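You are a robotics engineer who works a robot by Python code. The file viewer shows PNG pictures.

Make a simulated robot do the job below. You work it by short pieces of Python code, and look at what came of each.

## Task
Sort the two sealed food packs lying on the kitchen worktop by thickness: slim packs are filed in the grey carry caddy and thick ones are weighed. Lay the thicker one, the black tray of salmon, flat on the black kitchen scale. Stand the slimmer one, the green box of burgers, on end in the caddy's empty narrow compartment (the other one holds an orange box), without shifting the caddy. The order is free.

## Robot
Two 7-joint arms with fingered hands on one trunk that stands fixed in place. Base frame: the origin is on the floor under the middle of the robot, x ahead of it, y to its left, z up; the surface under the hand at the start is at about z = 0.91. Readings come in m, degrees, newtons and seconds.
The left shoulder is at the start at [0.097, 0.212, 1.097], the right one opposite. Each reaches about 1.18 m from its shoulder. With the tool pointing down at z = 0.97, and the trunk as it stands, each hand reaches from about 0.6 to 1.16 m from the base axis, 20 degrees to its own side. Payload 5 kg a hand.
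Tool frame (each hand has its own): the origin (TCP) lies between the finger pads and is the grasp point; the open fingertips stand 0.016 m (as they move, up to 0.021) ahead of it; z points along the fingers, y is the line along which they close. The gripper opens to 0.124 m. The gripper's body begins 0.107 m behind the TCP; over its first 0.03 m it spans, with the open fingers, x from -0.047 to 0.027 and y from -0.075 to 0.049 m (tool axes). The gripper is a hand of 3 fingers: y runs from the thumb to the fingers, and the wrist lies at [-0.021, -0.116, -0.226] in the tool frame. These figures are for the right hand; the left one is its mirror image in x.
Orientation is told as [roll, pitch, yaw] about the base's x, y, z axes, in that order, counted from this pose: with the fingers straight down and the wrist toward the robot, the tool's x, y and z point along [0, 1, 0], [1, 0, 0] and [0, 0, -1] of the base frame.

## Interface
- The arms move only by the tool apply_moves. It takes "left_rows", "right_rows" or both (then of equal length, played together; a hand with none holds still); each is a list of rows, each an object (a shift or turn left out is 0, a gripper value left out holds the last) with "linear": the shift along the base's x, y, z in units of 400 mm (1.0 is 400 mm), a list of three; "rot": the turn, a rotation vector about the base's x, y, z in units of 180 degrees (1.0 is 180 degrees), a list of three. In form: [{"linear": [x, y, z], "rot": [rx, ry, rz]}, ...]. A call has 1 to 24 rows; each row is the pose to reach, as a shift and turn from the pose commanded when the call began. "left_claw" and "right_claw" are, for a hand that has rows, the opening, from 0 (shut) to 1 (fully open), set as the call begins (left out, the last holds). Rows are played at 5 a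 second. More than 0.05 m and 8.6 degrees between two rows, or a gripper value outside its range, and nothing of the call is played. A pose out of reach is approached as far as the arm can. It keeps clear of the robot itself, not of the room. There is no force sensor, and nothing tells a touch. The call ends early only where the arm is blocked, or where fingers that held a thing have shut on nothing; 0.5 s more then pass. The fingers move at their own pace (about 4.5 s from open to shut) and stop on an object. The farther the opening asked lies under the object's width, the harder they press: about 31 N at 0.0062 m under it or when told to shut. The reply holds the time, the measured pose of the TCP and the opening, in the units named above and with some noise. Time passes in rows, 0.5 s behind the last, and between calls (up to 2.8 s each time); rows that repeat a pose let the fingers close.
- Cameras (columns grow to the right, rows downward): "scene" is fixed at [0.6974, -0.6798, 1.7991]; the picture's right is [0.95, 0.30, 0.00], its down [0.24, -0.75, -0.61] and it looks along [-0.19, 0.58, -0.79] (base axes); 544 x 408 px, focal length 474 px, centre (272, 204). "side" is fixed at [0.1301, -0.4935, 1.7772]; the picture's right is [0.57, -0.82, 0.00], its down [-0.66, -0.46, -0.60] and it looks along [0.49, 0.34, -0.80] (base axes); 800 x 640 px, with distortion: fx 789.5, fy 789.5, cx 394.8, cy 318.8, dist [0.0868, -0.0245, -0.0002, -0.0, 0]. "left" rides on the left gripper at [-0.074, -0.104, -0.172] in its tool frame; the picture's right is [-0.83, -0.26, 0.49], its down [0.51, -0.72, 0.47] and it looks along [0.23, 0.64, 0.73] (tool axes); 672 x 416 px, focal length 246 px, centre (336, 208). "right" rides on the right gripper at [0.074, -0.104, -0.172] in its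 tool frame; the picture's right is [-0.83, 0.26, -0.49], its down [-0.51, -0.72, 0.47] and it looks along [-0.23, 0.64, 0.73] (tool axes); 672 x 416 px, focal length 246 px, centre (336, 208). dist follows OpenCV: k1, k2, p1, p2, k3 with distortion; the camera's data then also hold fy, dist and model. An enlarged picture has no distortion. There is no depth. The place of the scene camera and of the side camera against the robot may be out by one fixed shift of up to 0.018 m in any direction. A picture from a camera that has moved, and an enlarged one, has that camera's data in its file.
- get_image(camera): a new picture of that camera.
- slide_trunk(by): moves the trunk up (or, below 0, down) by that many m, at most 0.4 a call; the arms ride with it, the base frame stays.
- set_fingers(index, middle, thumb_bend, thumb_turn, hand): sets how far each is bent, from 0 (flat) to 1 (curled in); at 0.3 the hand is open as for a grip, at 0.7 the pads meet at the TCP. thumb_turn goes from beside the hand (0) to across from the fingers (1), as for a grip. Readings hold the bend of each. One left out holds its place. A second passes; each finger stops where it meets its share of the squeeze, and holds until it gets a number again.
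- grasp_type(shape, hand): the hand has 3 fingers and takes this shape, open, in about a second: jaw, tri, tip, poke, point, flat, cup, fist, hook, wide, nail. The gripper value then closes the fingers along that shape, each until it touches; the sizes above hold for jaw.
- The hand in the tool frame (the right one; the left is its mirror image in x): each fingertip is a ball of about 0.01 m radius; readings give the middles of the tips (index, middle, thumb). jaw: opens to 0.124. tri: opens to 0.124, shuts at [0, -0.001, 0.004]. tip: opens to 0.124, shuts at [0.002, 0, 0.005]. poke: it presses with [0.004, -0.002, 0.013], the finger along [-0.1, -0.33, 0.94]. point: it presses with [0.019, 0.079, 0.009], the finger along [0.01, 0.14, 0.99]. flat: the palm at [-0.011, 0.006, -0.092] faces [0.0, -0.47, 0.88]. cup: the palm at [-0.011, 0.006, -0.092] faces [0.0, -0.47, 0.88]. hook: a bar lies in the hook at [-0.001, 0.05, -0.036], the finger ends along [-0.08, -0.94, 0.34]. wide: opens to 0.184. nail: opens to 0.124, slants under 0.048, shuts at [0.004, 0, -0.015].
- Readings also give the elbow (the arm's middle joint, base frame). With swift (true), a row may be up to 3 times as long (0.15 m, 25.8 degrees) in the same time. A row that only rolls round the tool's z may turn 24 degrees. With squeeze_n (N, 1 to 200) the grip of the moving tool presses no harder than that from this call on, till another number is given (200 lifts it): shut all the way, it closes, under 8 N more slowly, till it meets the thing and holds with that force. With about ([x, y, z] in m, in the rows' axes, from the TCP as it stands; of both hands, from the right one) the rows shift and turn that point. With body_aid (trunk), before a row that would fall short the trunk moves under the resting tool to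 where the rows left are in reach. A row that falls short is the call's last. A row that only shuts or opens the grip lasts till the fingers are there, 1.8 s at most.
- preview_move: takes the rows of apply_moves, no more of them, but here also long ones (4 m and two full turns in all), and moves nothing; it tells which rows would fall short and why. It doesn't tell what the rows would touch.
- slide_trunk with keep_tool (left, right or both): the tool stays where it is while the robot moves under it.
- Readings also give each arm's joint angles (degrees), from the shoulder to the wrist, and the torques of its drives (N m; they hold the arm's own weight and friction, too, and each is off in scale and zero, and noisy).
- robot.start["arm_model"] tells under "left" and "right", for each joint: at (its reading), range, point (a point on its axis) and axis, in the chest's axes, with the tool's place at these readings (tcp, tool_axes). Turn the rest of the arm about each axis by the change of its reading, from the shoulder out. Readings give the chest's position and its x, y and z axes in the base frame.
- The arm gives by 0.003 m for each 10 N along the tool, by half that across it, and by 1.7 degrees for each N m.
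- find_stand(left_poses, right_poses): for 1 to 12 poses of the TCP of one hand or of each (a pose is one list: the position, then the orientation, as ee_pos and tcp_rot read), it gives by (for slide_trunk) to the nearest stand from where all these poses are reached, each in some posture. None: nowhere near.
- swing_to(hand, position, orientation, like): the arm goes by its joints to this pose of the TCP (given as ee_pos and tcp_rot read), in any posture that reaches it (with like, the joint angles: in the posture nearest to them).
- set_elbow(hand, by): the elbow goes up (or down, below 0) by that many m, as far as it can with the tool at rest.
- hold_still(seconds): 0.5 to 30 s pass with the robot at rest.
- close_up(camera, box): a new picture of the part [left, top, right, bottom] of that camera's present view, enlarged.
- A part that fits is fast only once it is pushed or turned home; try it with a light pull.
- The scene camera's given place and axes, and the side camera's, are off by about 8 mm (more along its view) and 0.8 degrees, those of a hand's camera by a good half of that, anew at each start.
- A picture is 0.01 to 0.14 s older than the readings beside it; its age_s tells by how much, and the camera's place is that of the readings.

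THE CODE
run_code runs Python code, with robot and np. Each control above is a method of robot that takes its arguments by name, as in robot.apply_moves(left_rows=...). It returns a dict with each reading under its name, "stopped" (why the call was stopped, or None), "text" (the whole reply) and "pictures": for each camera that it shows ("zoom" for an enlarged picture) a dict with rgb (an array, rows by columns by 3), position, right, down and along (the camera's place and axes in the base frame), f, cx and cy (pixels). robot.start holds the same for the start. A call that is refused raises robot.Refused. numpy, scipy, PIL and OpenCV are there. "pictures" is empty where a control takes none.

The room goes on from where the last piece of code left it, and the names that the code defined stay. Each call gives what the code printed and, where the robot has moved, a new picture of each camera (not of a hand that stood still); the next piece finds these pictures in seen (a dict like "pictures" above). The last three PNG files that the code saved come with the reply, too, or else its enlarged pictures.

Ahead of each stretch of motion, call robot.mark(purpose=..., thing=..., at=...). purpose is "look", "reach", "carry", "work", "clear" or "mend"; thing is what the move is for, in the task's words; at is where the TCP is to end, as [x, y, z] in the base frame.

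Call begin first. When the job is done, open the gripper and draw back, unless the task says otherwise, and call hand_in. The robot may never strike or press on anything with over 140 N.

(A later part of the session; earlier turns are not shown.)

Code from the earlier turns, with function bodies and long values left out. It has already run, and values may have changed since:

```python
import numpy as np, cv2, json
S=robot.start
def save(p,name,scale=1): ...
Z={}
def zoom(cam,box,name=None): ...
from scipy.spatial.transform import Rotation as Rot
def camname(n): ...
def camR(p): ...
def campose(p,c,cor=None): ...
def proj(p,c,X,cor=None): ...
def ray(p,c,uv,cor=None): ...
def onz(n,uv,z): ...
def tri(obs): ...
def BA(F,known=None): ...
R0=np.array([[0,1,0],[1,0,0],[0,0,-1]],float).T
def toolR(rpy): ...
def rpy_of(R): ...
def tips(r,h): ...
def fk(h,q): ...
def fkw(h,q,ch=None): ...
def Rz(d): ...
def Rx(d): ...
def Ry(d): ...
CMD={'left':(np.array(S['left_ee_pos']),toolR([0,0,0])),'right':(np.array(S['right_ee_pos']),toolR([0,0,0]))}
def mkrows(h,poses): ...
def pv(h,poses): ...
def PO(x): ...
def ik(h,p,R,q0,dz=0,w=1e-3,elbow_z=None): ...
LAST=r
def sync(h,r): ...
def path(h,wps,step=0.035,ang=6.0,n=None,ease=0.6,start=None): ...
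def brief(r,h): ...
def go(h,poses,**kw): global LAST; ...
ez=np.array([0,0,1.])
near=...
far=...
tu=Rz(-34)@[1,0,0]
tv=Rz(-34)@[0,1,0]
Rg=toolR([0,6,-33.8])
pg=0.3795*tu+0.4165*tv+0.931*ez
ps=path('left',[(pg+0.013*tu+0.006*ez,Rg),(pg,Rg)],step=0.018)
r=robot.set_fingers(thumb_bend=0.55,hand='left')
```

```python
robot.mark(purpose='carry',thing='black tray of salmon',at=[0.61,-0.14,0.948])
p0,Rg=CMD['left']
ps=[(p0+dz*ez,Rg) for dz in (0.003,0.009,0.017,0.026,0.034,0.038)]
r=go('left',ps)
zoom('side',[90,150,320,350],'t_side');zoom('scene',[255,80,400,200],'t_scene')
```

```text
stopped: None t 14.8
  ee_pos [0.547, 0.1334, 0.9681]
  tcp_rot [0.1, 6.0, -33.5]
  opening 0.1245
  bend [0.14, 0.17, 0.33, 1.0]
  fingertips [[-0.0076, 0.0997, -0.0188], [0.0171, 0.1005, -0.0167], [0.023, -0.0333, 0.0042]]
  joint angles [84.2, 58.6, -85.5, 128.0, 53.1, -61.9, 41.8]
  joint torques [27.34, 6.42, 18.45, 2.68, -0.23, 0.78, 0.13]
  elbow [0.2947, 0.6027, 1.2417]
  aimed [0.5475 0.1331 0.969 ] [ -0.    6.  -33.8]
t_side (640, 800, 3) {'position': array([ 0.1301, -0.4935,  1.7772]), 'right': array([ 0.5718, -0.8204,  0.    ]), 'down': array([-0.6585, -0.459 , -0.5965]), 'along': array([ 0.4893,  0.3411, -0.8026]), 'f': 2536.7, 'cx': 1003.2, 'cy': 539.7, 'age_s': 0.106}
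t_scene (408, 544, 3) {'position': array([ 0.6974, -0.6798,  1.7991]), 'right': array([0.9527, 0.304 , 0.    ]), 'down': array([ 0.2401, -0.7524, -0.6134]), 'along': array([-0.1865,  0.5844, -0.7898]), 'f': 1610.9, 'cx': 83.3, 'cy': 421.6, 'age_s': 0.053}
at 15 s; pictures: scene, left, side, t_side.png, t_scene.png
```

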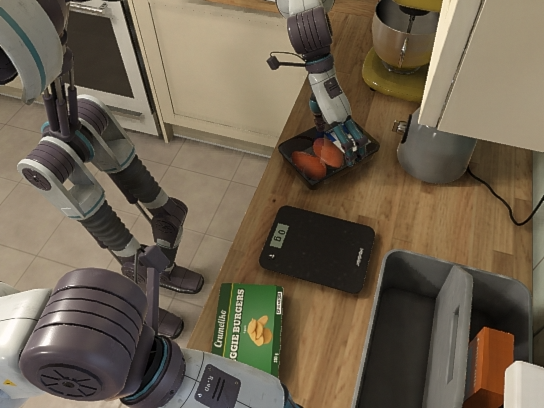

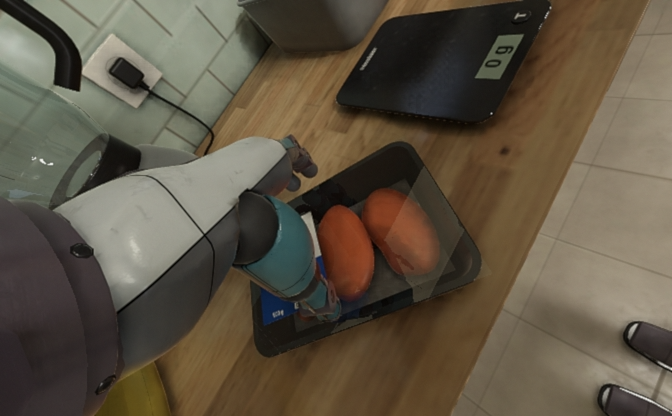

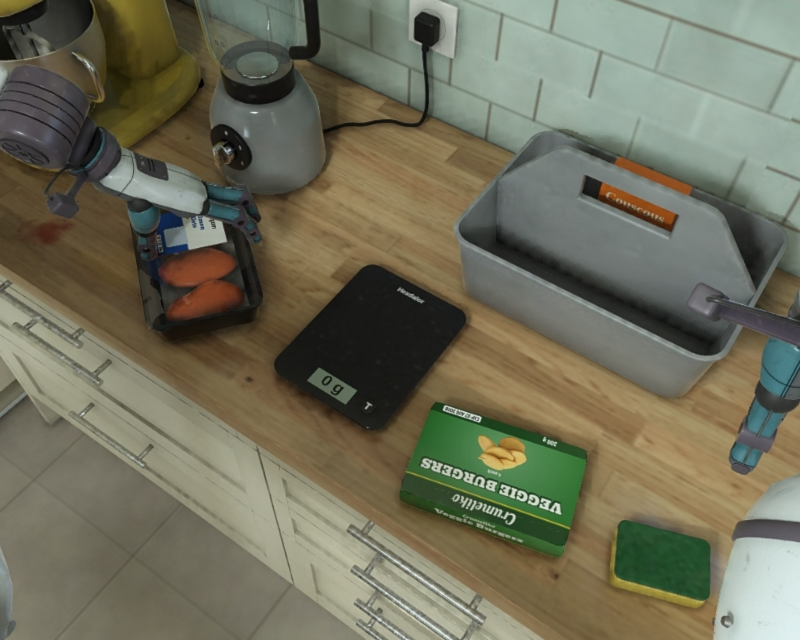

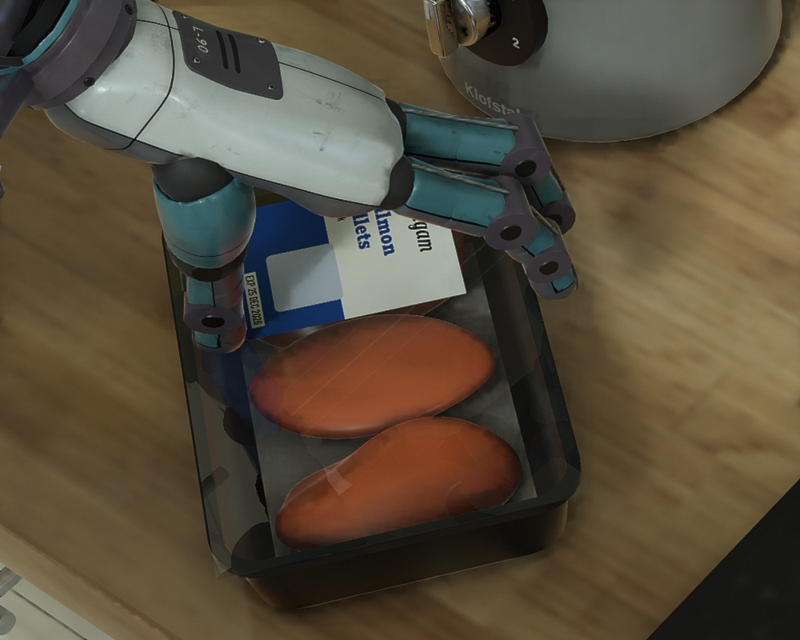

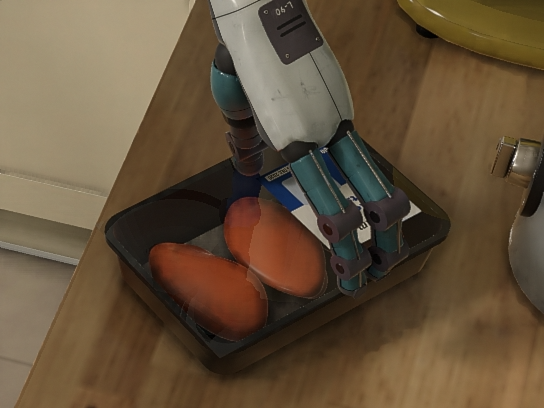

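```python
Z['g_side']=dict(Z['t_side'],f=2667.7,cx=1018.1,cy=500.8);Z['g_scene']=dict(Z['t_scene'],f=1681.0,cx=84.0,cy=404.5)
def handcam(h,p,R):
    c=S['pictures'][h];Rs=toolR(S[h+'_tcp_rot']);ps_=np.array(S[h+'_ee_pos']);M=R@Rs.T
    return dict(position=p+M@(c['position']-ps_),right=M@c['right'],down=M@c['down'],along=M@c['along'],f=246.,cx=336.,cy=208.)
pG=np.array([0.5458,0.1325,0.9323]);RG=toolR([0.1,6.9,-33.4]);Z['g_left']=handcam('left',pG,RG)
ip=tri({'g_side':(145,342),'g_scene':(229,128),'g_left':(338,327)});print('IP',ip,RG.T@(ip-pG))
m=tri({'g_side':(172,291),'g_scene':(230,110),'g_left':(323,301)});print('MCP',RG.T@(m-pG))
for uv in [(176,345),(198,505),(556,290),(588,420),(509,112)]: print('rim',RG.T@(onz('g_side',uv,0.953)-pG))
pN=np.array(r['left_ee_pos']);RN=toolR(r['left_tcp_rot'])
zoom('left',[220,170,400,350],'t_left')
print('now IP',RN.T@(tri({'t_side':(213,322),'t_scene':(244,150)})-pN))
near=[onz('t_side',uv,0.953) for uv in [(165,255),(187,400),(211,548)]]+[onz('t_scene',uv,0.953) for uv in [(113,217),(228,159)]]
far=[onz('t_side',uv,0.953) for uv in [(541,305),(579,460)]]+[onz('t_scene',uv,0.953) for uv in [(235,350),(440,235)]]
for a in (-34,-35,-36,-37):
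    u=Rz(a)@[1,0,0];print(a,np.array(near)@u,np.array(far)@u)
    v=Rz(a)@[0,1,0];print('   v',np.array([onz('t_side',uv,0.953)@v for uv in [(260,568),(555,493)]]),np.array([onz('t_scene',uv,0.953)@v for uv in [(112,246),(205,343),(385,160),(445,210)]]))
```

```text
IP [0.5086 0.1754 0.9526] [ 0.0154 -0.0567 -0.0135]
MCP [ 0.004  -0.0473 -0.0484]
rim [ 0.0061 -0.0483 -0.015 ]
rim [-0.0759 -0.056  -0.0142]
rim [-0.0206  0.0987 -0.0328]
rim [-0.0899  0.0919 -0.0321]
rim [ 0.0841  0.1076 -0.0337]
t_left (416, 672, 3) {'position': array([0.4347, 0.1205, 1.1506]), 'right': array([-0.7176, -0.5207, -0.4625]), 'down': array([-0.3615,  0.8461, -0.3919]), 'along': array([ 0.5953, -0.114 , -0.7954]), 'f': 568.6, 'cx': 396.1, 'cy': 87.8, 'age_s': 0.024}
now IP [ 0.0217 -0.0347 -0.0027]
-34 [0.3313 0.3253 0.3203 0.3218 0.3276] [0.4765 0.469  0.4688 0.4782]
   v [0.3214 0.3166] [0.3181 0.3119 0.5295 0.5272]
-35 [0.3225 0.318  0.3143 0.3159 0.3198] [0.4691 0.4631 0.4631 0.4693]
   v [0.3273 0.3245] [0.3241 0.3197 0.5364 0.5352]
-36 [0.3135 0.3105 0.3083 0.3099 0.312 ] [0.4616 0.4572 0.4572 0.4602]
   v [0.333  0.3323] [0.3299 0.3275 0.5431 0.543 ]
-37 [0.3045 0.303  0.3021 0.3038 0.3041] [0.454  0.4511 0.4512 0.451 ]
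   v [0.3386 0.34  ] [0.3357 0.3351 0.5496 0.5507]
at 15 s; pictures: t_left.png
```

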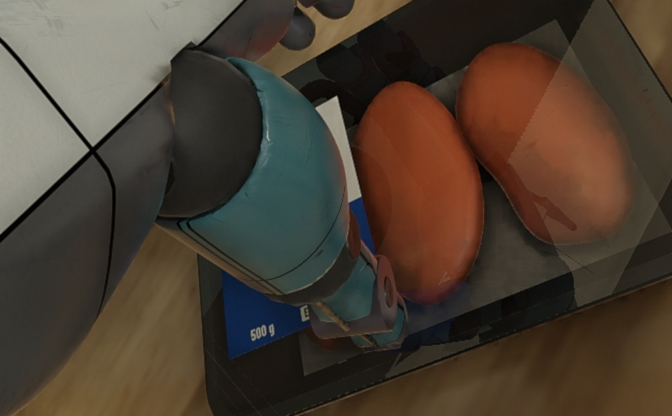

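```python
def fitc(P):
    P=np.array(P)[:,:2];A=np.c_[2*P,np.ones(len(P))];s=np.linalg.lstsq(A,(P**2).sum(1),rcond=None)[0];return s[:2],np.sqrt(s[2]+s[:2]@s[:2])
print('blender base',fitc([onz('side',np.array(uv)/2,0.912) for uv in [(455,362),(490,382),(540,388),(590,378),(630,352),(650,315)]]+[onz('scene',np.array(uv)/2.5,0.912) for uv in [(993,380),(1010,425),(1050,452),(1100,459),(1150,440)]]))
print('blender collar',onz('side',(260,62),1.06),onz('side',(260,62),1.08),onz('side',(260,62),1.1))
for z in (1.22,1.25,1.28): print('lid',z,onz('left',(151,117),z),onz('left',(203,85),z),onz('left',(120,170),z))
print('bowl base',tri({'side':(58,118),'scene':(405,66)}))
for z in (1.08,1.1,1.12): print('bowl rim',z,fitc([onz('scene',np.array(uv)/2.5,z) for uv in [(938,25),(950,58),(990,80),(1040,88),(1085,85)]]),fitc([onz('side',uv,z) for uv in [(5,62),(40,58),(70,42),(90,15)]]))
save(seen['side'],'s.png',1.6);save(seen['scene'],'c.png',2.4)
```

```text
blender base (array([0.8132, 0.2039]), np.float64(0.08207184295517463))
blender collar [0.8429 0.2269 1.06  ] [0.8229 0.2065 1.08  ] [0.8029 0.186  1.1   ]
lid 1.22 [1.1829 0.423  1.22  ] [1.0703 0.2225 1.22  ] [1.0016 0.4628 1.22  ]
lid 1.25 [1.0042 0.316  1.25  ] [0.9208 0.1674 1.25  ] [0.8699 0.3455 1.25  ]
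lid 1.28 [0.8255 0.2091 1.28  ] [0.7712 0.1124 1.28  ] [0.7381 0.2283 1.28  ]
bowl base [0.694  0.5612 0.9013]
bowl rim 1.08 (array([0.6788, 0.5429]), np.float64(0.09800149606304134)) (array([0.6893, 0.5454]), np.float64(0.09819150850915936))
bowl rim 1.1 (array([0.6793, 0.508 ]), np.float64(0.09520044663505761)) (array([0.6732, 0.5151]), np.float64(0.09532853929220432))
bowl rim 1.12 (array([0.6798, 0.4731]), np.float64(0.09239939720707241)) (array([0.657 , 0.4847]), np.float64(0.09246557007524421))
at 15 s; pictures: s.png, c.png
```

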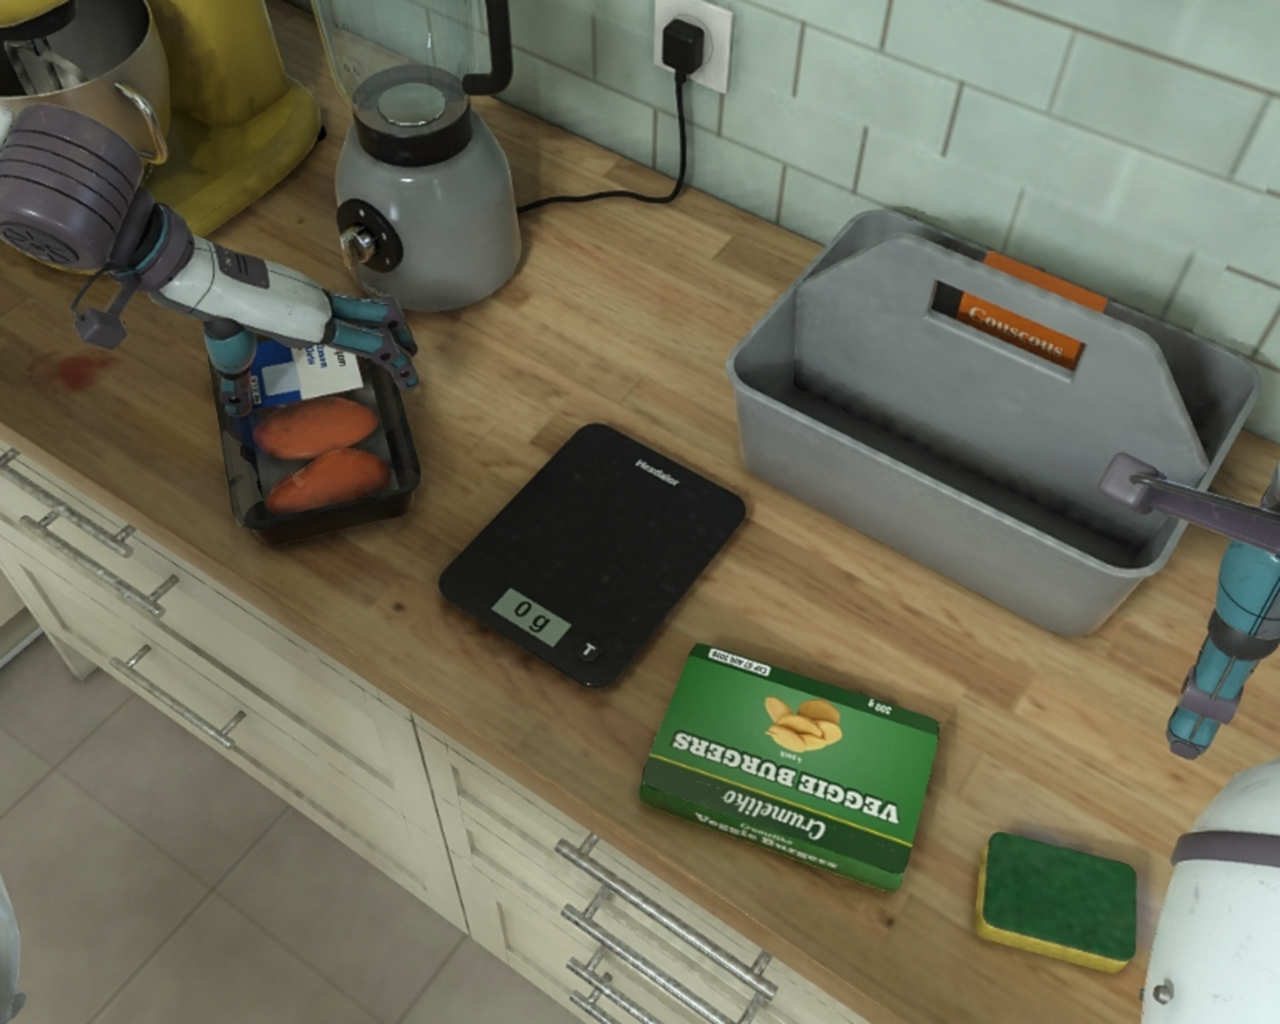

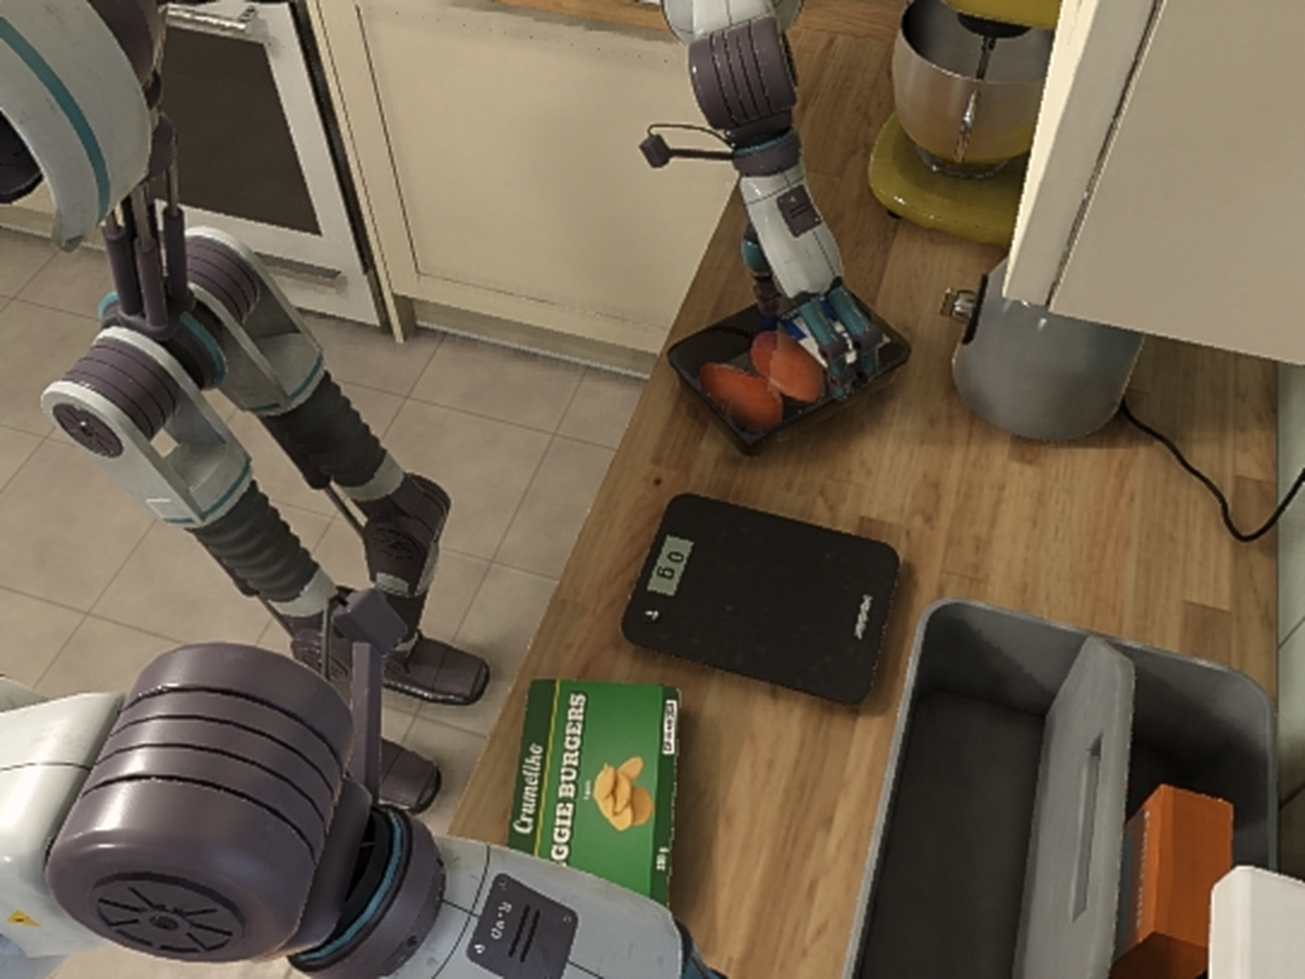

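```python
r=LAST;sync('left',r);sync('right',r)
print(CMD['right'][0],r['right_joint angles'],r['chest position'])
FT={'left':np.array([0.0045,0.1003,-0.018]),'right':np.array([-0.0035,0.05,0.005])}
TILT={'left':44,'right':36};SG={'left':1,'right':-1};LEAN=10
def endpose(h,c,yaw,half,z):
    R=Rz(yaw)@Ry(-LEAN)@Rz(90*SG[h])@Ry(TILT[h])@R0
    f=np.array([c[0],c[1],z])+SG[h]*half*(Rz(yaw)@[0,1,0])
    return f,R
def tcp(h,fR): return (fR[0]-fR[1]@FT[h],fR[1])
def ftip(h,pR): return (pR[0]+pR[1]@FT[h],pR[1])
TC=np.array([0.5687,0.1274]);TY=-37.0
PL={}
fl=ftip('left',CMD['left']);fr=ftip('right',CMD['right'])
el=endpose('left',TC,TY,0.116+0.016,0.975);er=endpose('right',TC,TY,0.116+0.018,0.975)
def mix(a,b,s,dp=(0,0,0),sr=None):
    return (a[0]+(b[0]-a[0])*s+np.array(dp),Rot.from_rotvec(Rot.from_matrix(b[1]@a[1].T).as_rotvec()*(s if sr is None else sr)).as_matrix()@a[1])
PL['left']=[tcp('left',x) for x in path('left',[mix(fl,el,0.25,(-0.004,0,0.022)),mix(fl,el,0.8,(-0.008,0,0.02)),el],n=21,start=fl,ease=0.5)]
PL['right']=[tcp('right',x) for x in path('right',[mix(fr,er,0.75,(0,0,0.025)),er],n=21,start=fr,ease=0.5)]
for h in PL:
    q=np.array(r[h+'_joint angles']);prev=CMD[h];print(h)
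    for i,(p,R) in enumerate(PL[h]):
        q,e,er_,pts=ik(h,p,R,q)
        st=(np.linalg.norm(p-prev[0]),np.degrees(Rot.from_matrix(R@prev[1].T).magnitude()));prev=(p,R)
        if i%2==0: print(i,np.round(st,3),q.round(0),round(e,3),'elb',pts[3].round(2),'wr',pts[5].round(3),'tip',(p+R@FT[h]).round(3),'cam',(p+R@[-0.074*SG[h],-0.104,-0.172]).round(2))
def pv2(PL):
    x=robot.preview_move(left_rows=mkrows('left',PL['left']),right_rows=mkrows('right',PL['right']));print(x['text']);return x
pv2(PL)
SC=np.array([0.635,-0.138])
seq={h:[PL[h][10],PL[h][-1]]+[tcp(h,endpose(h,*a)) for a in [(TC,TY,0.107,0.937),(TC,TY,0.107,0.98),((TC+SC)/2,TY/2,0.107,0.98),(SC,0,0.107,0.98),(SC,0,0.107,0.95)]] for h in PL}
pv2(seq)
for h in seq:
    q=np.array(r[h+'_joint angles'])
    for p,R in seq[h]:
        q,e,er_,pts=ik(h,p,R,q);print(h,q.round(0),round(e,3),'elb',pts[3].round(2),'wr',pts[5].round(3))
```

```text
[ 0.6144 -0.5615  1.1862] [30.2, 78.8, 2.3, 108.2, 73.4, -74.7, 18.1] [0.0143, 0.0009, 1.3479]
left
0 [0.005 2.448] [ 84.  59. -85. 128.  54. -63.  44.] 0.0 elb [0.3  0.6  1.25] wr [0.482 0.202 1.21 ] tip [0.634 0.085 0.979] cam [0.44 0.12 1.16]
2 [0.007 3.501] [ 85.  59. -84. 129.  56. -66.  49.] 0.0 elb [0.29 0.6  1.25] wr [0.482 0.202 1.223] tip [0.634 0.096 0.987] cam [0.44 0.11 1.17]
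4 [0.007 4.32 ] [ 86.  59. -82. 129.  59. -69.  56.] 0.0 elb [0.29 0.6  1.25] wr [0.484 0.204 1.238] tip [0.634 0.11  0.996] cam [0.45 0.11 1.19]
6 [0.004 4.905] [ 86.  59. -81. 129.  62. -72.  64.] 0.0 elb [0.3  0.6  1.26] wr [0.489 0.206 1.248] tip [0.634 0.126 0.997] cam [0.47 0.11 1.21]
8 [0.004 5.256] [ 86.  59. -80. 128.  65. -74.  72.] 0.0 elb [0.3  0.6  1.26] wr [0.497 0.21  1.256] tip [0.634 0.143 0.997] cam [0.49 0.11 1.22]
10 [0.005 5.373] [ 86.  59. -79. 126.  69. -76.  80.] 0.0 elb [0.3  0.6  1.26] wr [0.509 0.216 1.264] tip [0.635 0.161 0.997] cam [0.52 0.11 1.23]
12 [0.006 5.256] [ 86.  59. -78. 124.  73. -78.  87.] 0.0 elb [0.3  0.6  1.26] wr [0.524 0.224 1.271] tip [0.636 0.179 0.996] cam [0.55 0.12 1.24]
14 [0.007 4.905] [ 87.  59. -77. 122.  77. -80.  94.] 0.0 elb [0.3  0.6  1.26] wr [0.539 0.234 1.277] tip [0.637 0.196 0.995] cam [0.58 0.13 1.25]
16 [0.007 4.32 ] [ 87.  59. -76. 119.  80. -81.  99.] 0.0 elb [0.3  0.6  1.26] wr [0.556 0.245 1.279] tip [0.639 0.211 0.992] cam [0.61 0.15 1.25]
18 [0.008 3.501] [ 86.  59. -76. 116.  82. -81. 103.] 0.0 elb [0.3  0.6  1.26] wr [0.573 0.256 1.273] tip [0.644 0.224 0.983] cam [0.63 0.17 1.24]
20 [0.006 2.448] [ 86.  59. -75. 114.  84. -81. 106.] 0.0 elb [0.3  0.6  1.26] wr [0.587 0.265 1.267] tip [0.648 0.233 0.975] cam [0.65 0.18 1.24]
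right
0 [0.019 3.44 ] [ 31.  78.   1. 111.  71. -76.  24.] 0.0 elb [ 0.09 -0.68  1.26] wr [ 0.494 -0.563  1.41 ] tip [ 0.66  -0.549  1.179] cam [ 0.51 -0.47  1.36]
2 [0.027 4.92 ] [ 34.  77.  -2. 117.  66. -81.  40.] 0.0 elb [ 0.1  -0.68  1.25] wr [ 0.483 -0.509  1.405] tip [ 0.647 -0.507  1.172] cam [ 0.51 -0.41  1.36]
4 [0.033 6.071] [ 41.  71.  -8. 124.  60. -91.  58.] 0.0 elb [ 0.13 -0.66  1.21] wr [ 0.471 -0.441  1.396] tip [ 0.631 -0.453  1.161] cam [ 0.52 -0.35  1.36]
6 [0.037 6.893] [  47.   63.  -15.  130.   54. -103.   77.] 0.0 elb [ 0.18 -0.63  1.17] wr [ 0.461 -0.364  1.384] tip [ 0.612 -0.392  1.145] cam [ 0.53 -0.28  1.35]
8 [0.039 7.387] [  54.   55.  -24.  134.   50. -115.   98.] 0.0 elb [ 0.24 -0.59  1.14] wr [ 0.453 -0.284  1.369] tip [ 0.592 -0.324  1.125] cam [ 0.54 -0.22  1.34]
10 [0.039 7.551] [  70.   55.  -48.  136.   56. -115.  130.] 0.0 elb [ 0.29 -0.59  1.19] wr [ 0.448 -0.205  1.352] tip [ 0.571 -0.255  1.101] cam [ 0.54 -0.16  1.33]
12 [0.037 7.387] [  81.   49.  -65.  135.   61. -115.  158.] 0.0 elb [ 0.35 -0.55  1.22] wr [ 0.444 -0.132  1.333] tip [ 0.55  -0.186  1.075] cam [ 0.55 -0.11  1.31]
14 [0.033 6.893] [  77.   42.  -64.  132.   61. -115.  172.] 0.014 elb [ 0.38 -0.51  1.18] wr [ 0.453 -0.089  1.31 ] tip [ 0.531 -0.121  1.05 ] cam [ 0.55 -0.06  1.29]
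16 [0.029 6.071] [  62.   35.  -53.  130.   51. -115.  172.] 0.041 elb [ 0.35 -0.46  1.08] wr [ 0.459 -0.076  1.265] tip [ 0.513 -0.063  1.022] cam [ 0.54 -0.03  1.27]
18 [0.024 4.92 ] [  46.   25.  -45.  130.   34. -115.  172.] 0.055 elb [ 0.28 -0.39  0.97] wr [ 0.439 -0.05   1.211] tip [ 0.499 -0.015  0.995] cam [ 0.54 -0.    1.24]
20 [0.017 3.44 ] [  34.   14.  -41.  129.   16. -115.  172.] 0.06 elb [ 0.21 -0.3   0.91] wr [ 0.411 -0.01   1.173] tip [0.488 0.02  0.975] cam [0.53 0.02 1.22]
right hand would fall short: row 15, 16, 17, 18, 19, 20, 21 (row 15: joint 6, 7 at its end (1 is at the shoulder); short by 0.024 m and 5.0 degrees; another posture of the arm reaches the last pose; with body_aid the robot looks for a place from which the rows are in reach)
left fingertips at the last pose, as now bent (base frame): [[0.659, 0.227, 0.977], [0.639, 0.241, 0.971], [0.556, 0.164, 1.046]]
right fingertips at the last pose, as now bent (base frame): [[0.489, -0.002, 0.965], [0.469, 0.012, 0.959], [0.539, 0.104, 1.048]]
right hand would fall short: row 2, 3, 4, 5 (row 2: joint 6, 7 at its end (1 is at the shoulder); short by 0.17 m and 35.0 degrees; another posture of the arm reaches the last pose; with body_aid the robot looks for a place from which the rows are in reach)
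left fingertips at the last pose, as now bent (base frame): [[0.647, -0.029, 0.952], [0.623, -0.03, 0.946], [0.603, -0.141, 1.021]]
right fingertips at the last pose, as now bent (base frame): [[0.649, -0.262, 0.94], [0.625, -0.263, 0.934], [0.626, -0.148, 1.023]]
left [ 87.  59. -80. 126.  69. -76.  80.] 0.0 elb [0.3  0.6  1.26] wr [0.509 0.216 1.264]
left [ 87.  59. -77. 114.  84. -80. 106.] 0.0 elb [0.3  0.6  1.26] wr [0.587 0.265 1.267]
left [ 84.  58. -79. 116.  80. -77. 109.] 0.0 elb [0.3  0.6  1.25] wr [0.572 0.245 1.229]
left [ 87.  58. -77. 117.  84. -80. 110.] 0.0 elb [0.31 0.6  1.26] wr [0.572 0.245 1.272]
left [ 88.  43. -78. 116.  75. -84. 142.] 0.0 elb [0.39 0.51 1.24] wr [0.567 0.107 1.272]
left [ 88.  25. -79. 109.  68. -89. 170.] 0.0 elb [0.46 0.39 1.22] wr [ 0.566 -0.042  1.272]
left [ 87.  25. -81. 108.  66. -87. 169.] 0.0 elb [0.46 0.39 1.2 ] wr [ 0.566 -0.042  1.242]
right [  70.   55.  -48.  136.   56. -115.  130.] 0.0 elb [ 0.29 -0.59  1.19] wr [ 0.448 -0.205  1.352]
right [  34.   14.  -41.  129.   16. -115.  172.] 0.06 elb [ 0.21 -0.3   0.91] wr [ 0.411 -0.01   1.173]
right [  34.   10.  -43.  123.   12. -115.  172.] 0.049 elb [ 0.21 -0.27  0.9 ] wr [0.43  0.028 1.15 ]
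right [  37.   11.  -42.  126.   15. -115.  172.] 0.06 elb [ 0.23 -0.28  0.91] wr [0.43  0.014 1.178]
right [  60.   35.  -50.  124.   53. -115.  172.] 0.007 elb [ 0.34 -0.46  1.07] wr [ 0.507 -0.097  1.252]
right [  60.   50.  -45.  117.   60. -103.  140.] 0.0 elb [ 0.28 -0.56  1.13] wr [ 0.568 -0.246  1.257]
right [  58.   50.  -46.  116.   57. -100.  139.] 0.0 elb [ 0.28 -0.56  1.12] wr [ 0.568 -0.246  1.227]
at 15 s; pictures: scene, side
```

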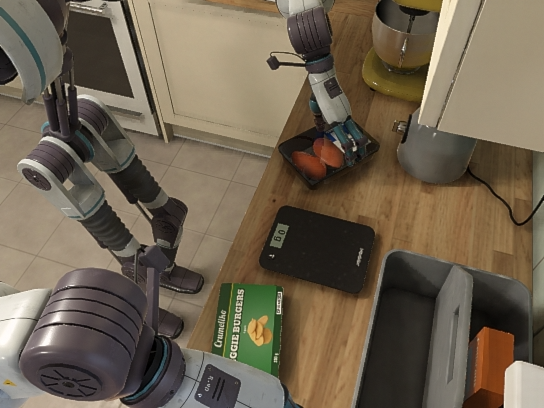

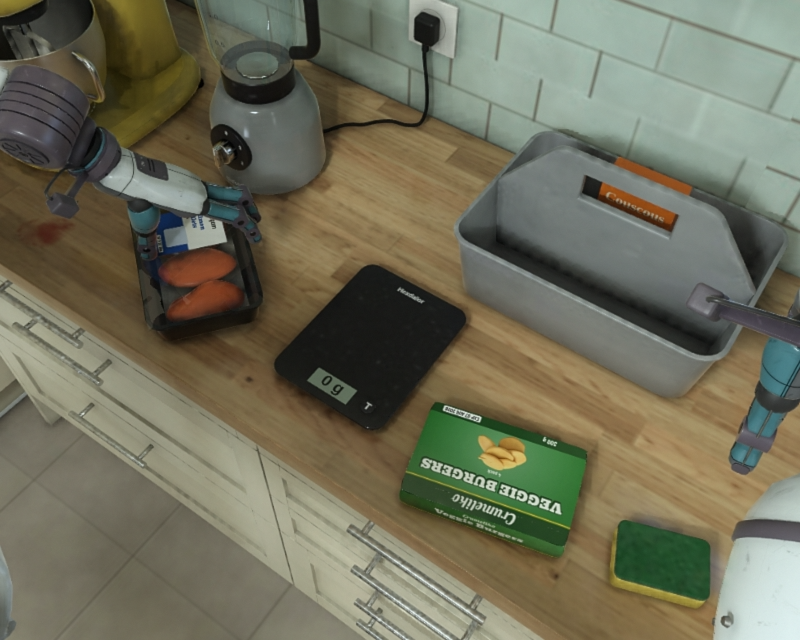

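```python
FT['right']=np.array([0.0045,0,0.0045]);LEAN=14
def endpose(h,c,yaw,half,z):
    if h=='left': R=Rz(yaw)@Ry(-LEAN)@Rz(90)@Ry(44)@R0
    else: R=Rz(yaw)@Rx(42)@Rz(-6.4)@R0
    f=np.array([c[0],c[1],z])+SG[h]*half*(Rz(yaw)@[0,1,0])
    return f,R
fl=ftip('left',CMD['left']);fr=ftip('right',CMD['right'])
el=endpose('left',TC,TY,0.116+0.016,0.972);er=endpose('right',TC,TY,0.116+0.018,0.972)
PL['left']=[tcp('left',x) for x in path('left',[mix(fl,el,0.25,(-0.004,0,0.022)),mix(fl,el,0.8,(-0.008,0,0.02)),el],n=20,start=fl,ease=0.5)]
PL['right']=[tcp('right',x) for x in path('right',[mix(fr,er,0.65,(0.03,0,0.02)),er],n=20,start=fr,ease=0.5)]
seq={h:PL[h][3::4]+[tcp(h,endpose(h,*a)) for a in [(TC,TY,0.107,0.937),(TC,TY,0.107,0.98),((TC+SC)/2,TY/2,0.107,0.98),(SC,0,0.107,0.98),(SC,0,0.107,0.95)]] for h in PL}
pv2(PL);pv2(seq)
for h in seq:
    q=np.array(r[h+'_joint angles'])
    for p,R in seq[h]:
        q,e,er_,pts=ik(h,p,R,q);print(h,q.round(0),round(e,3),'elb',pts[3].round(2),'wr',pts[5].round(3))
```

```text
every row is in reach
left fingertips at the last pose, as now bent (base frame): [[0.659, 0.227, 0.975], [0.639, 0.241, 0.967], [0.552, 0.167, 1.041]]
right fingertips at the last pose, as now bent (base frame): [[0.543, -0.025, 0.969], [0.531, -0.038, 0.952], [0.431, 0.065, 0.975]]
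every row is in reach
left fingertips at the last pose, as now bent (base frame): [[0.647, -0.029, 0.953], [0.623, -0.03, 0.945], [0.598, -0.141, 1.019]]
right fingertips at the last pose, as now bent (base frame): [[0.706, -0.248, 0.947], [0.704, -0.266, 0.93], [0.563, -0.244, 0.953]]
left [ 85.  59. -83. 129.  58. -66.  53.] 0.0 elb [0.29 0.61 1.25] wr [0.482 0.206 1.23 ]
left [ 85.  60. -80. 128.  64. -71.  69.] 0.0 elb [0.29 0.61 1.26] wr [0.491 0.216 1.249]
left [ 86.  61. -78. 125.  71. -74.  85.] 0.0 elb [0.28 0.61 1.26] wr [0.513 0.233 1.263]
left [ 86.  61. -76. 121.  78. -76.  98.] 0.0 elb [0.28 0.61 1.26] wr [0.542 0.256 1.271]
left [ 85.  61. -76. 116.  82. -76. 106.] 0.0 elb [0.28 0.61 1.26] wr [0.57  0.277 1.258]
left [ 82.  60. -77. 118.  78. -73. 109.] 0.0 elb [0.29 0.61 1.24] wr [0.555 0.257 1.223]
left [ 85.  60. -76. 119.  82. -76. 109.] 0.0 elb [0.29 0.61 1.26] wr [0.555 0.257 1.266]
left [ 86.  44. -77. 119.  70. -82. 143.] 0.0 elb [0.38 0.52 1.23] wr [0.548 0.114 1.266]
left [ 86.  26. -78. 112.  62. -90. 171.] 0.0 elb [0.46 0.39 1.21] wr [ 0.546 -0.042  1.266]
left [ 85.  26. -80. 111.  60. -88. 171.] 0.0 elb [0.45 0.39 1.19] wr [ 0.546 -0.042  1.236]
right [ 31.  74.  -0. 118.  66. -76.  37.] 0.0 elb [ 0.1  -0.67  1.22] wr [ 0.482 -0.501  1.38 ]
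right [ 33.  62.  -7. 131.  51. -83.  62.] 0.0 elb [ 0.14 -0.63  1.13] wr [ 0.447 -0.379  1.326]
right [ 32.  45. -19. 141.  28. -93.  82.] 0.0 elb [ 0.17 -0.54  1.02] wr [ 0.398 -0.244  1.257]
right [ 27.  29. -34. 144.   1. -97.  94.] 0.0 elb [ 0.15 -0.43  0.93] wr [ 0.342 -0.122  1.187]
right [ 21.  21. -46. 141. -18. -95. 103.] 0.0 elb [ 0.11 -0.36  0.89] wr [ 0.296 -0.039  1.134]
right [ 21.  20. -48. 135. -19. -90. 105.] 0.0 elb [ 0.11 -0.35  0.89] wr [ 0.312 -0.018  1.099]
right [ 24.  18. -47. 139. -18. -96. 102.] 0.0 elb [ 0.13 -0.33  0.89] wr [ 0.312 -0.018  1.142]
right [ 24.  43. -26. 135.  23. -69.  89.] 0.0 elb [ 0.12 -0.53  0.99] wr [ 0.404 -0.224  1.142]
right [ 25.  53. -13. 114.  66. -55.  47.] 0.0 elb [ 0.12 -0.59  1.06] wr [ 0.517 -0.408  1.142]
right [ 24.  51. -14. 113.  65. -52.  45.] 0.0 elb [ 0.11 -0.58  1.05] wr [ 0.517 -0.408  1.112]
at 15 s; pictures: scene, side
```

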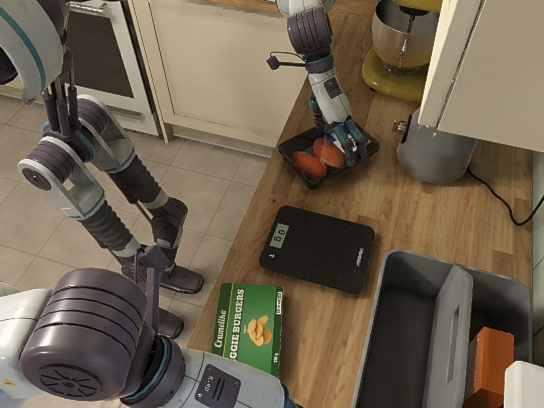

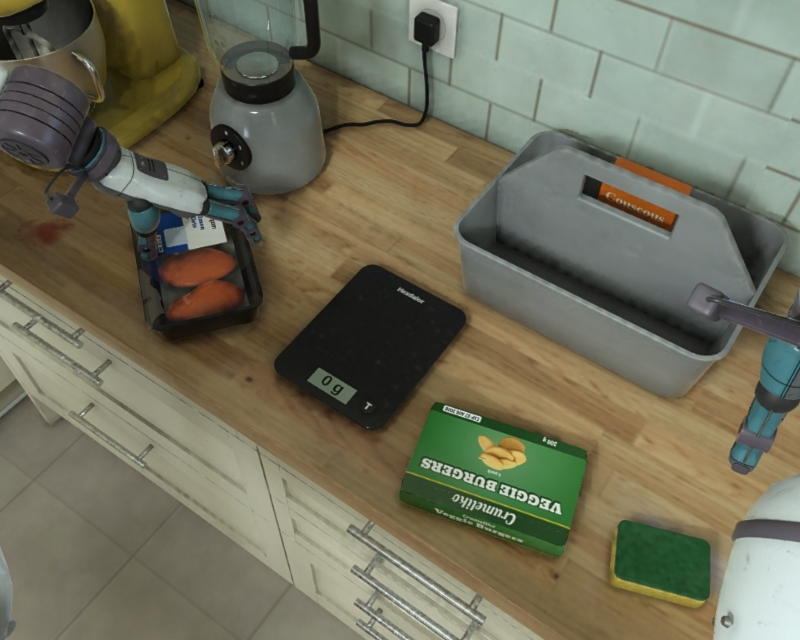

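```python
LEAN=11
el=endpose('left',TC,TY,0.116+0.016,0.972)
PL['left']=[tcp('left',x) for x in path('left',[mix(fl,el,0.25,(-0.004,0,0.022)),mix(fl,el,0.8,(-0.008,0,0.02)),el],n=20,start=fl,ease=0.5)]
print([round((p+R@[0.023,-0.033,0.004])[2],3) for p,R in PL['left']])
def go2(PL,**kw):
    global LAST
    r=robot.apply_moves(left_rows=mkrows('left',PL['left']),right_rows=mkrows('right',PL['right']),**kw);LAST=r
    if r['stopped']: print(r['text'])
    for h in PL:
        if r['stopped']: sync(h,r)
        else: CMD[h]=PL[h][-1]
        print(h);brief(r,h);print('  aimed',PL[h][-1][0],rpy_of(PL[h][-1][1]));print(tips(r,h))
    return r
robot.mark(purpose='mend',thing='black tray of salmon',at=[float(a) for a in PL['left'][-1][0]])
r=go2(PL,right_claw=0.47)
zoom('side',[90,150,320,370],'t_side');zoom('scene',[255,80,400,205],'t_scene')
```

```text
[np.float64(0.972), np.float64(0.978), np.float64(0.985), np.float64(0.992), np.float64(0.998), np.float64(1.003), np.float64(1.007), np.float64(1.012), np.float64(1.017), np.float64(1.022), np.float64(1.027), np.float64(1.032), np.float64(1.037), np.float64(1.042), np.float64(1.046), np.float64(1.049), np.float64(1.048), np.float64(1.047), np.float64(1.045), np.float64(1.044)]
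left
stopped: None t 19.4
  ee_pos [0.5916, 0.1705, 1.0275]
  tcp_rot [-15.2, 42.6, 42.3]
  opening 0.0965
  bend [0.14, 0.17, 0.81, 1.0]
  fingertips [[-0.0076, 0.0997, -0.0188], [0.0171, 0.1005, -0.0167], [0.0236, -0.0041, 0.0]]
  joint angles [84.9, 59.4, -75.4, 115.0, 82.8, -79.1, 106.0]
  joint torques [30.26, 8.27, 20.08, 1.03, -0.15, 0.58, -0.11]
  elbow [0.2899, 0.6039, 1.2539]
  aimed [0.5921 0.1691 1.0285] [-15.1213  42.9919  42.5597]
[[0.6576 0.2273 0.9748]
 [0.6381 0.241  0.968 ]
 [0.5709 0.1825 1.0257]]
right
stopped: None t 19.4
  ee_pos [0.4828, 0.0161, 0.9693]
  tcp_rot [41.8, 4.2, -41.7]
  opening 0.0586
  bend [0.51, 0.52, 0.5, 1.0]
  fingertips [[0.0078, 0.0379, 0.0051], [-0.0146, 0.0384, 0.0035], [-0.0002, -0.0395, 0.0023]]
  joint angles [23.3, 23.0, -48.4, 140.9, -17.1, -95.3, 106.4]
  joint torques [11.52, 2.84, 3.8, 11.75, -0.94, 1.16, 0.15]
  elbow [0.122, -0.3758, 0.8991]
  aimed [0.4838 0.0156 0.9724] [ 41.8219   4.2775 -41.765 ]
[[ 0.5172 -0.0022  0.9679]
 [ 0.505  -0.0152  0.9542]
 [ 0.4542  0.0434  0.9703]]
t_side (640, 800, 3) {'position': array([ 0.1301, -0.4935,  1.7772]), 'right': array([ 0.5718, -0.8204,  0.    ]), 'down': array([-0.6585, -0.459 , -0.5965]), 'along': array([ 0.4893,  0.3411, -0.8026]), 'f': 2305.8, 'cx': 948.3, 'cy': 490.6, 'age_s': 0.05}
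t_scene (408, 544, 3) {'position': array([ 0.6974, -0.6798,  1.7991]), 'right': array([0.9527, 0.304 , 0.    ]), 'down': array([ 0.2401, -0.7524, -0.6134]), 'along': array([-0.1865,  0.5844, -0.7898]), 'f': 1546.5, 'cx': 90.8, 'cy': 404.7, 'age_s': 0.064}
at 19 s; pictures: scene, right, left, side, t_side.png, t_scene.png
```

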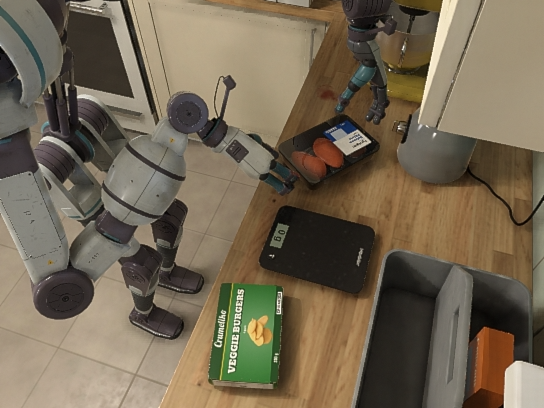

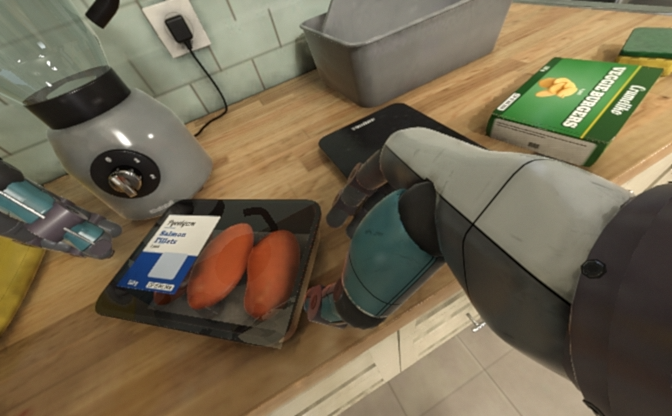

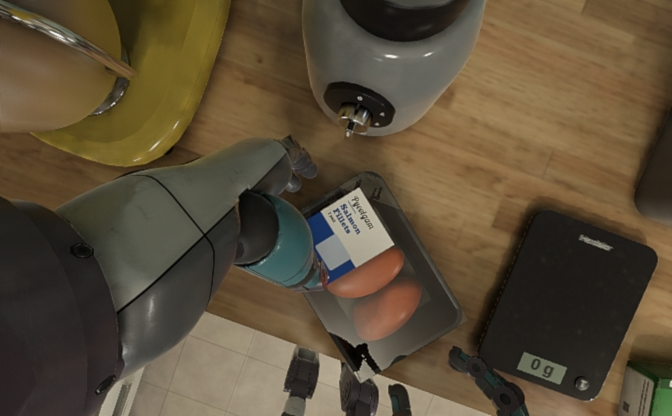

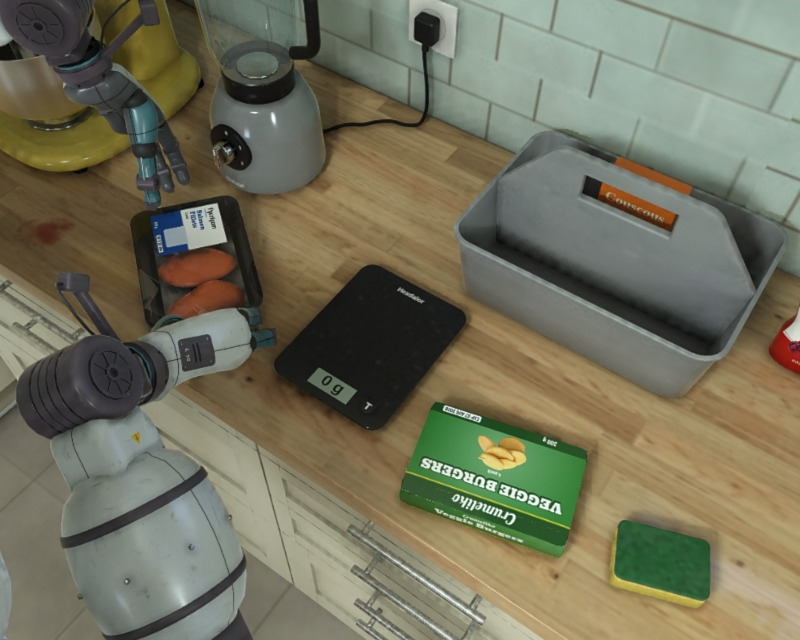

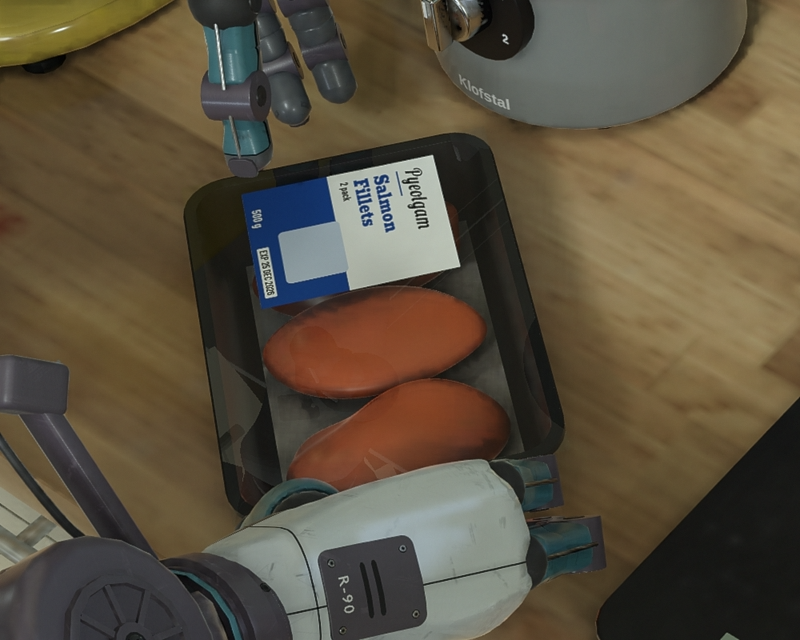

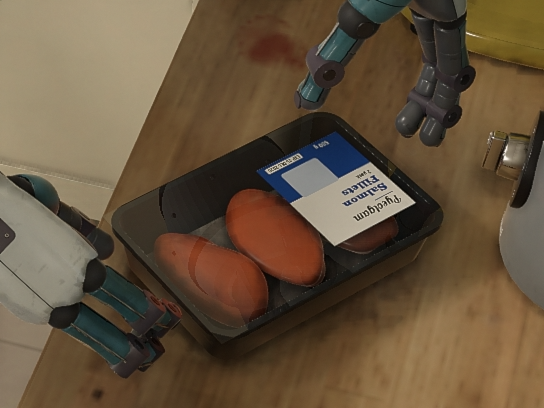

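```python
tu=Rz(TY)@[1,0,0];tv=Rz(TY)@[0,1,0]
print([onz('t_side',uv,0.953)@tv for uv in [(215,180),(455,132)]],[onz('t_side',uv,0.953)@tu for uv in [(184,225),(225,490),(495,160),(563,420)]],TC@tu[:2],TC@tv[:2])
R_free=r
ZZ={'left':0.938,'right':0.941}
steps=[(0.132,0.030),(0.131,0.018),(0.128,0.007),(0.122,0.001),(0.115,0),(0.109,0),(0.105,0),(0.102,0)]
PL={h:[tcp(h,endpose(h,TC,TY,hf,ZZ[h]+dz)) for hf,dz in steps] for h in ('left','right')}
robot.mark(purpose='reach',thing='black tray of salmon',at=[float(a) for a in PL['left'][-1][0]])
r=go2(PL)
def uvz(P,c=None,yaw=None):
    c=TC if c is None else c;yaw=TY if yaw is None else yaw
    return (np.atleast_2d(P)-[c[0],c[1],0])@Rz(yaw)
for h in PL: print(h,uvz(tips(r,h)))
zoom('scene',[255,80,400,205],'t_scene');zoom('right',[60,150,420,380],'t_right')
```

```text
[np.float64(0.5512070294419189), np.float64(0.5485624507106256)] [np.float64(0.3039363477515158), np.float64(0.30140643791514077), np.float64(0.45458032540682564), np.float64(0.45095523270460464)] 0.3775127806143244 0.44399836764659495
left
stopped: None t 21.4
  ee_pos [0.5761, 0.1516, 0.9936]
  tcp_rot [-15.0, 41.6, 43.1]
  opening 0.1029
  bend [0.1, 0.13, 0.86, 1.0]
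  fingertips [[-0.0072, 0.1069, -0.0226], [0.0167, 0.1066, -0.0211], [0.0236, -0.0041, 0.0]]
  joint angles [82.1, 58.2, -76.6, 117.2, 77.8, -77.4, 110.0]
  joint torques [28.65, 0.22, 18.25, 7.5, 3.29, 1.72, -0.23]
  elbow [0.2976, 0.5991, 1.2417]
  aimed [0.574  0.1451 0.9945] [-15.1213  42.9919  42.5597]
[[0.6467 0.2162 0.9403]
 [0.6273 0.2291 0.9348]
 [0.5553 0.1634 0.9918]]
right
stopped: None t 21.4
  ee_pos [0.5023, 0.0382, 0.9402]
  tcp_rot [41.5, 4.1, -42.0]
  opening 0.0571
  bend [0.51, 0.52, 0.53, 1.0]
  fingertips [[0.0067, 0.0393, 0.0054], [-0.0146, 0.0384, 0.0035], [-0.0027, -0.0394, 0.0041]]
  joint angles [23.7, 21.0, -49.6, 135.4, -18.6, -92.1, 107.4]
  joint torques [15.74, -4.15, 2.0, 11.84, -0.4, 4.02, 0.51]
  elbow [0.1232, -0.3565, 0.8968]
  aimed [0.5031 0.0412 0.9414] [ 41.8219   4.2775 -41.765 ]
[[0.5372 0.0183 0.9378]
 [0.5243 0.0068 0.9252]
 [0.4733 0.0652 0.9382]]
left [[ 0.0089  0.1178  0.9403]
 [-0.0144  0.1165  0.9348]
 [-0.0323  0.0207  0.9918]]
right [[ 0.0405 -0.1061  0.9378]
 [ 0.0372 -0.123   0.9252]
 [-0.0388 -0.1071  0.9382]]
t_scene (408, 544, 3) {'position': array([ 0.6974, -0.6798,  1.7991]), 'right': array([0.9527, 0.304 , 0.    ]), 'down': array([ 0.2401, -0.7524, -0.6134]), 'along': array([-0.1865,  0.5844, -0.7898]), 'f': 1546.5, 'cx': 90.8, 'cy': 404.7, 'age_s': 0.111}
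t_right (416, 672, 3) {'position': array([0.3944, 0.0562, 1.1253]), 'right': array([-0.4486, -0.8714, -0.1986]), 'down': array([-0.6177,  0.4629, -0.6358]), 'along': array([ 0.646 , -0.1625, -0.7459]), 'f': 445.0, 'cx': 509.6, 'cy': 104.9, 'age_s': 0.04}
at 21 s; pictures: scene, right, left, side, t_scene.png, t_right.png
```

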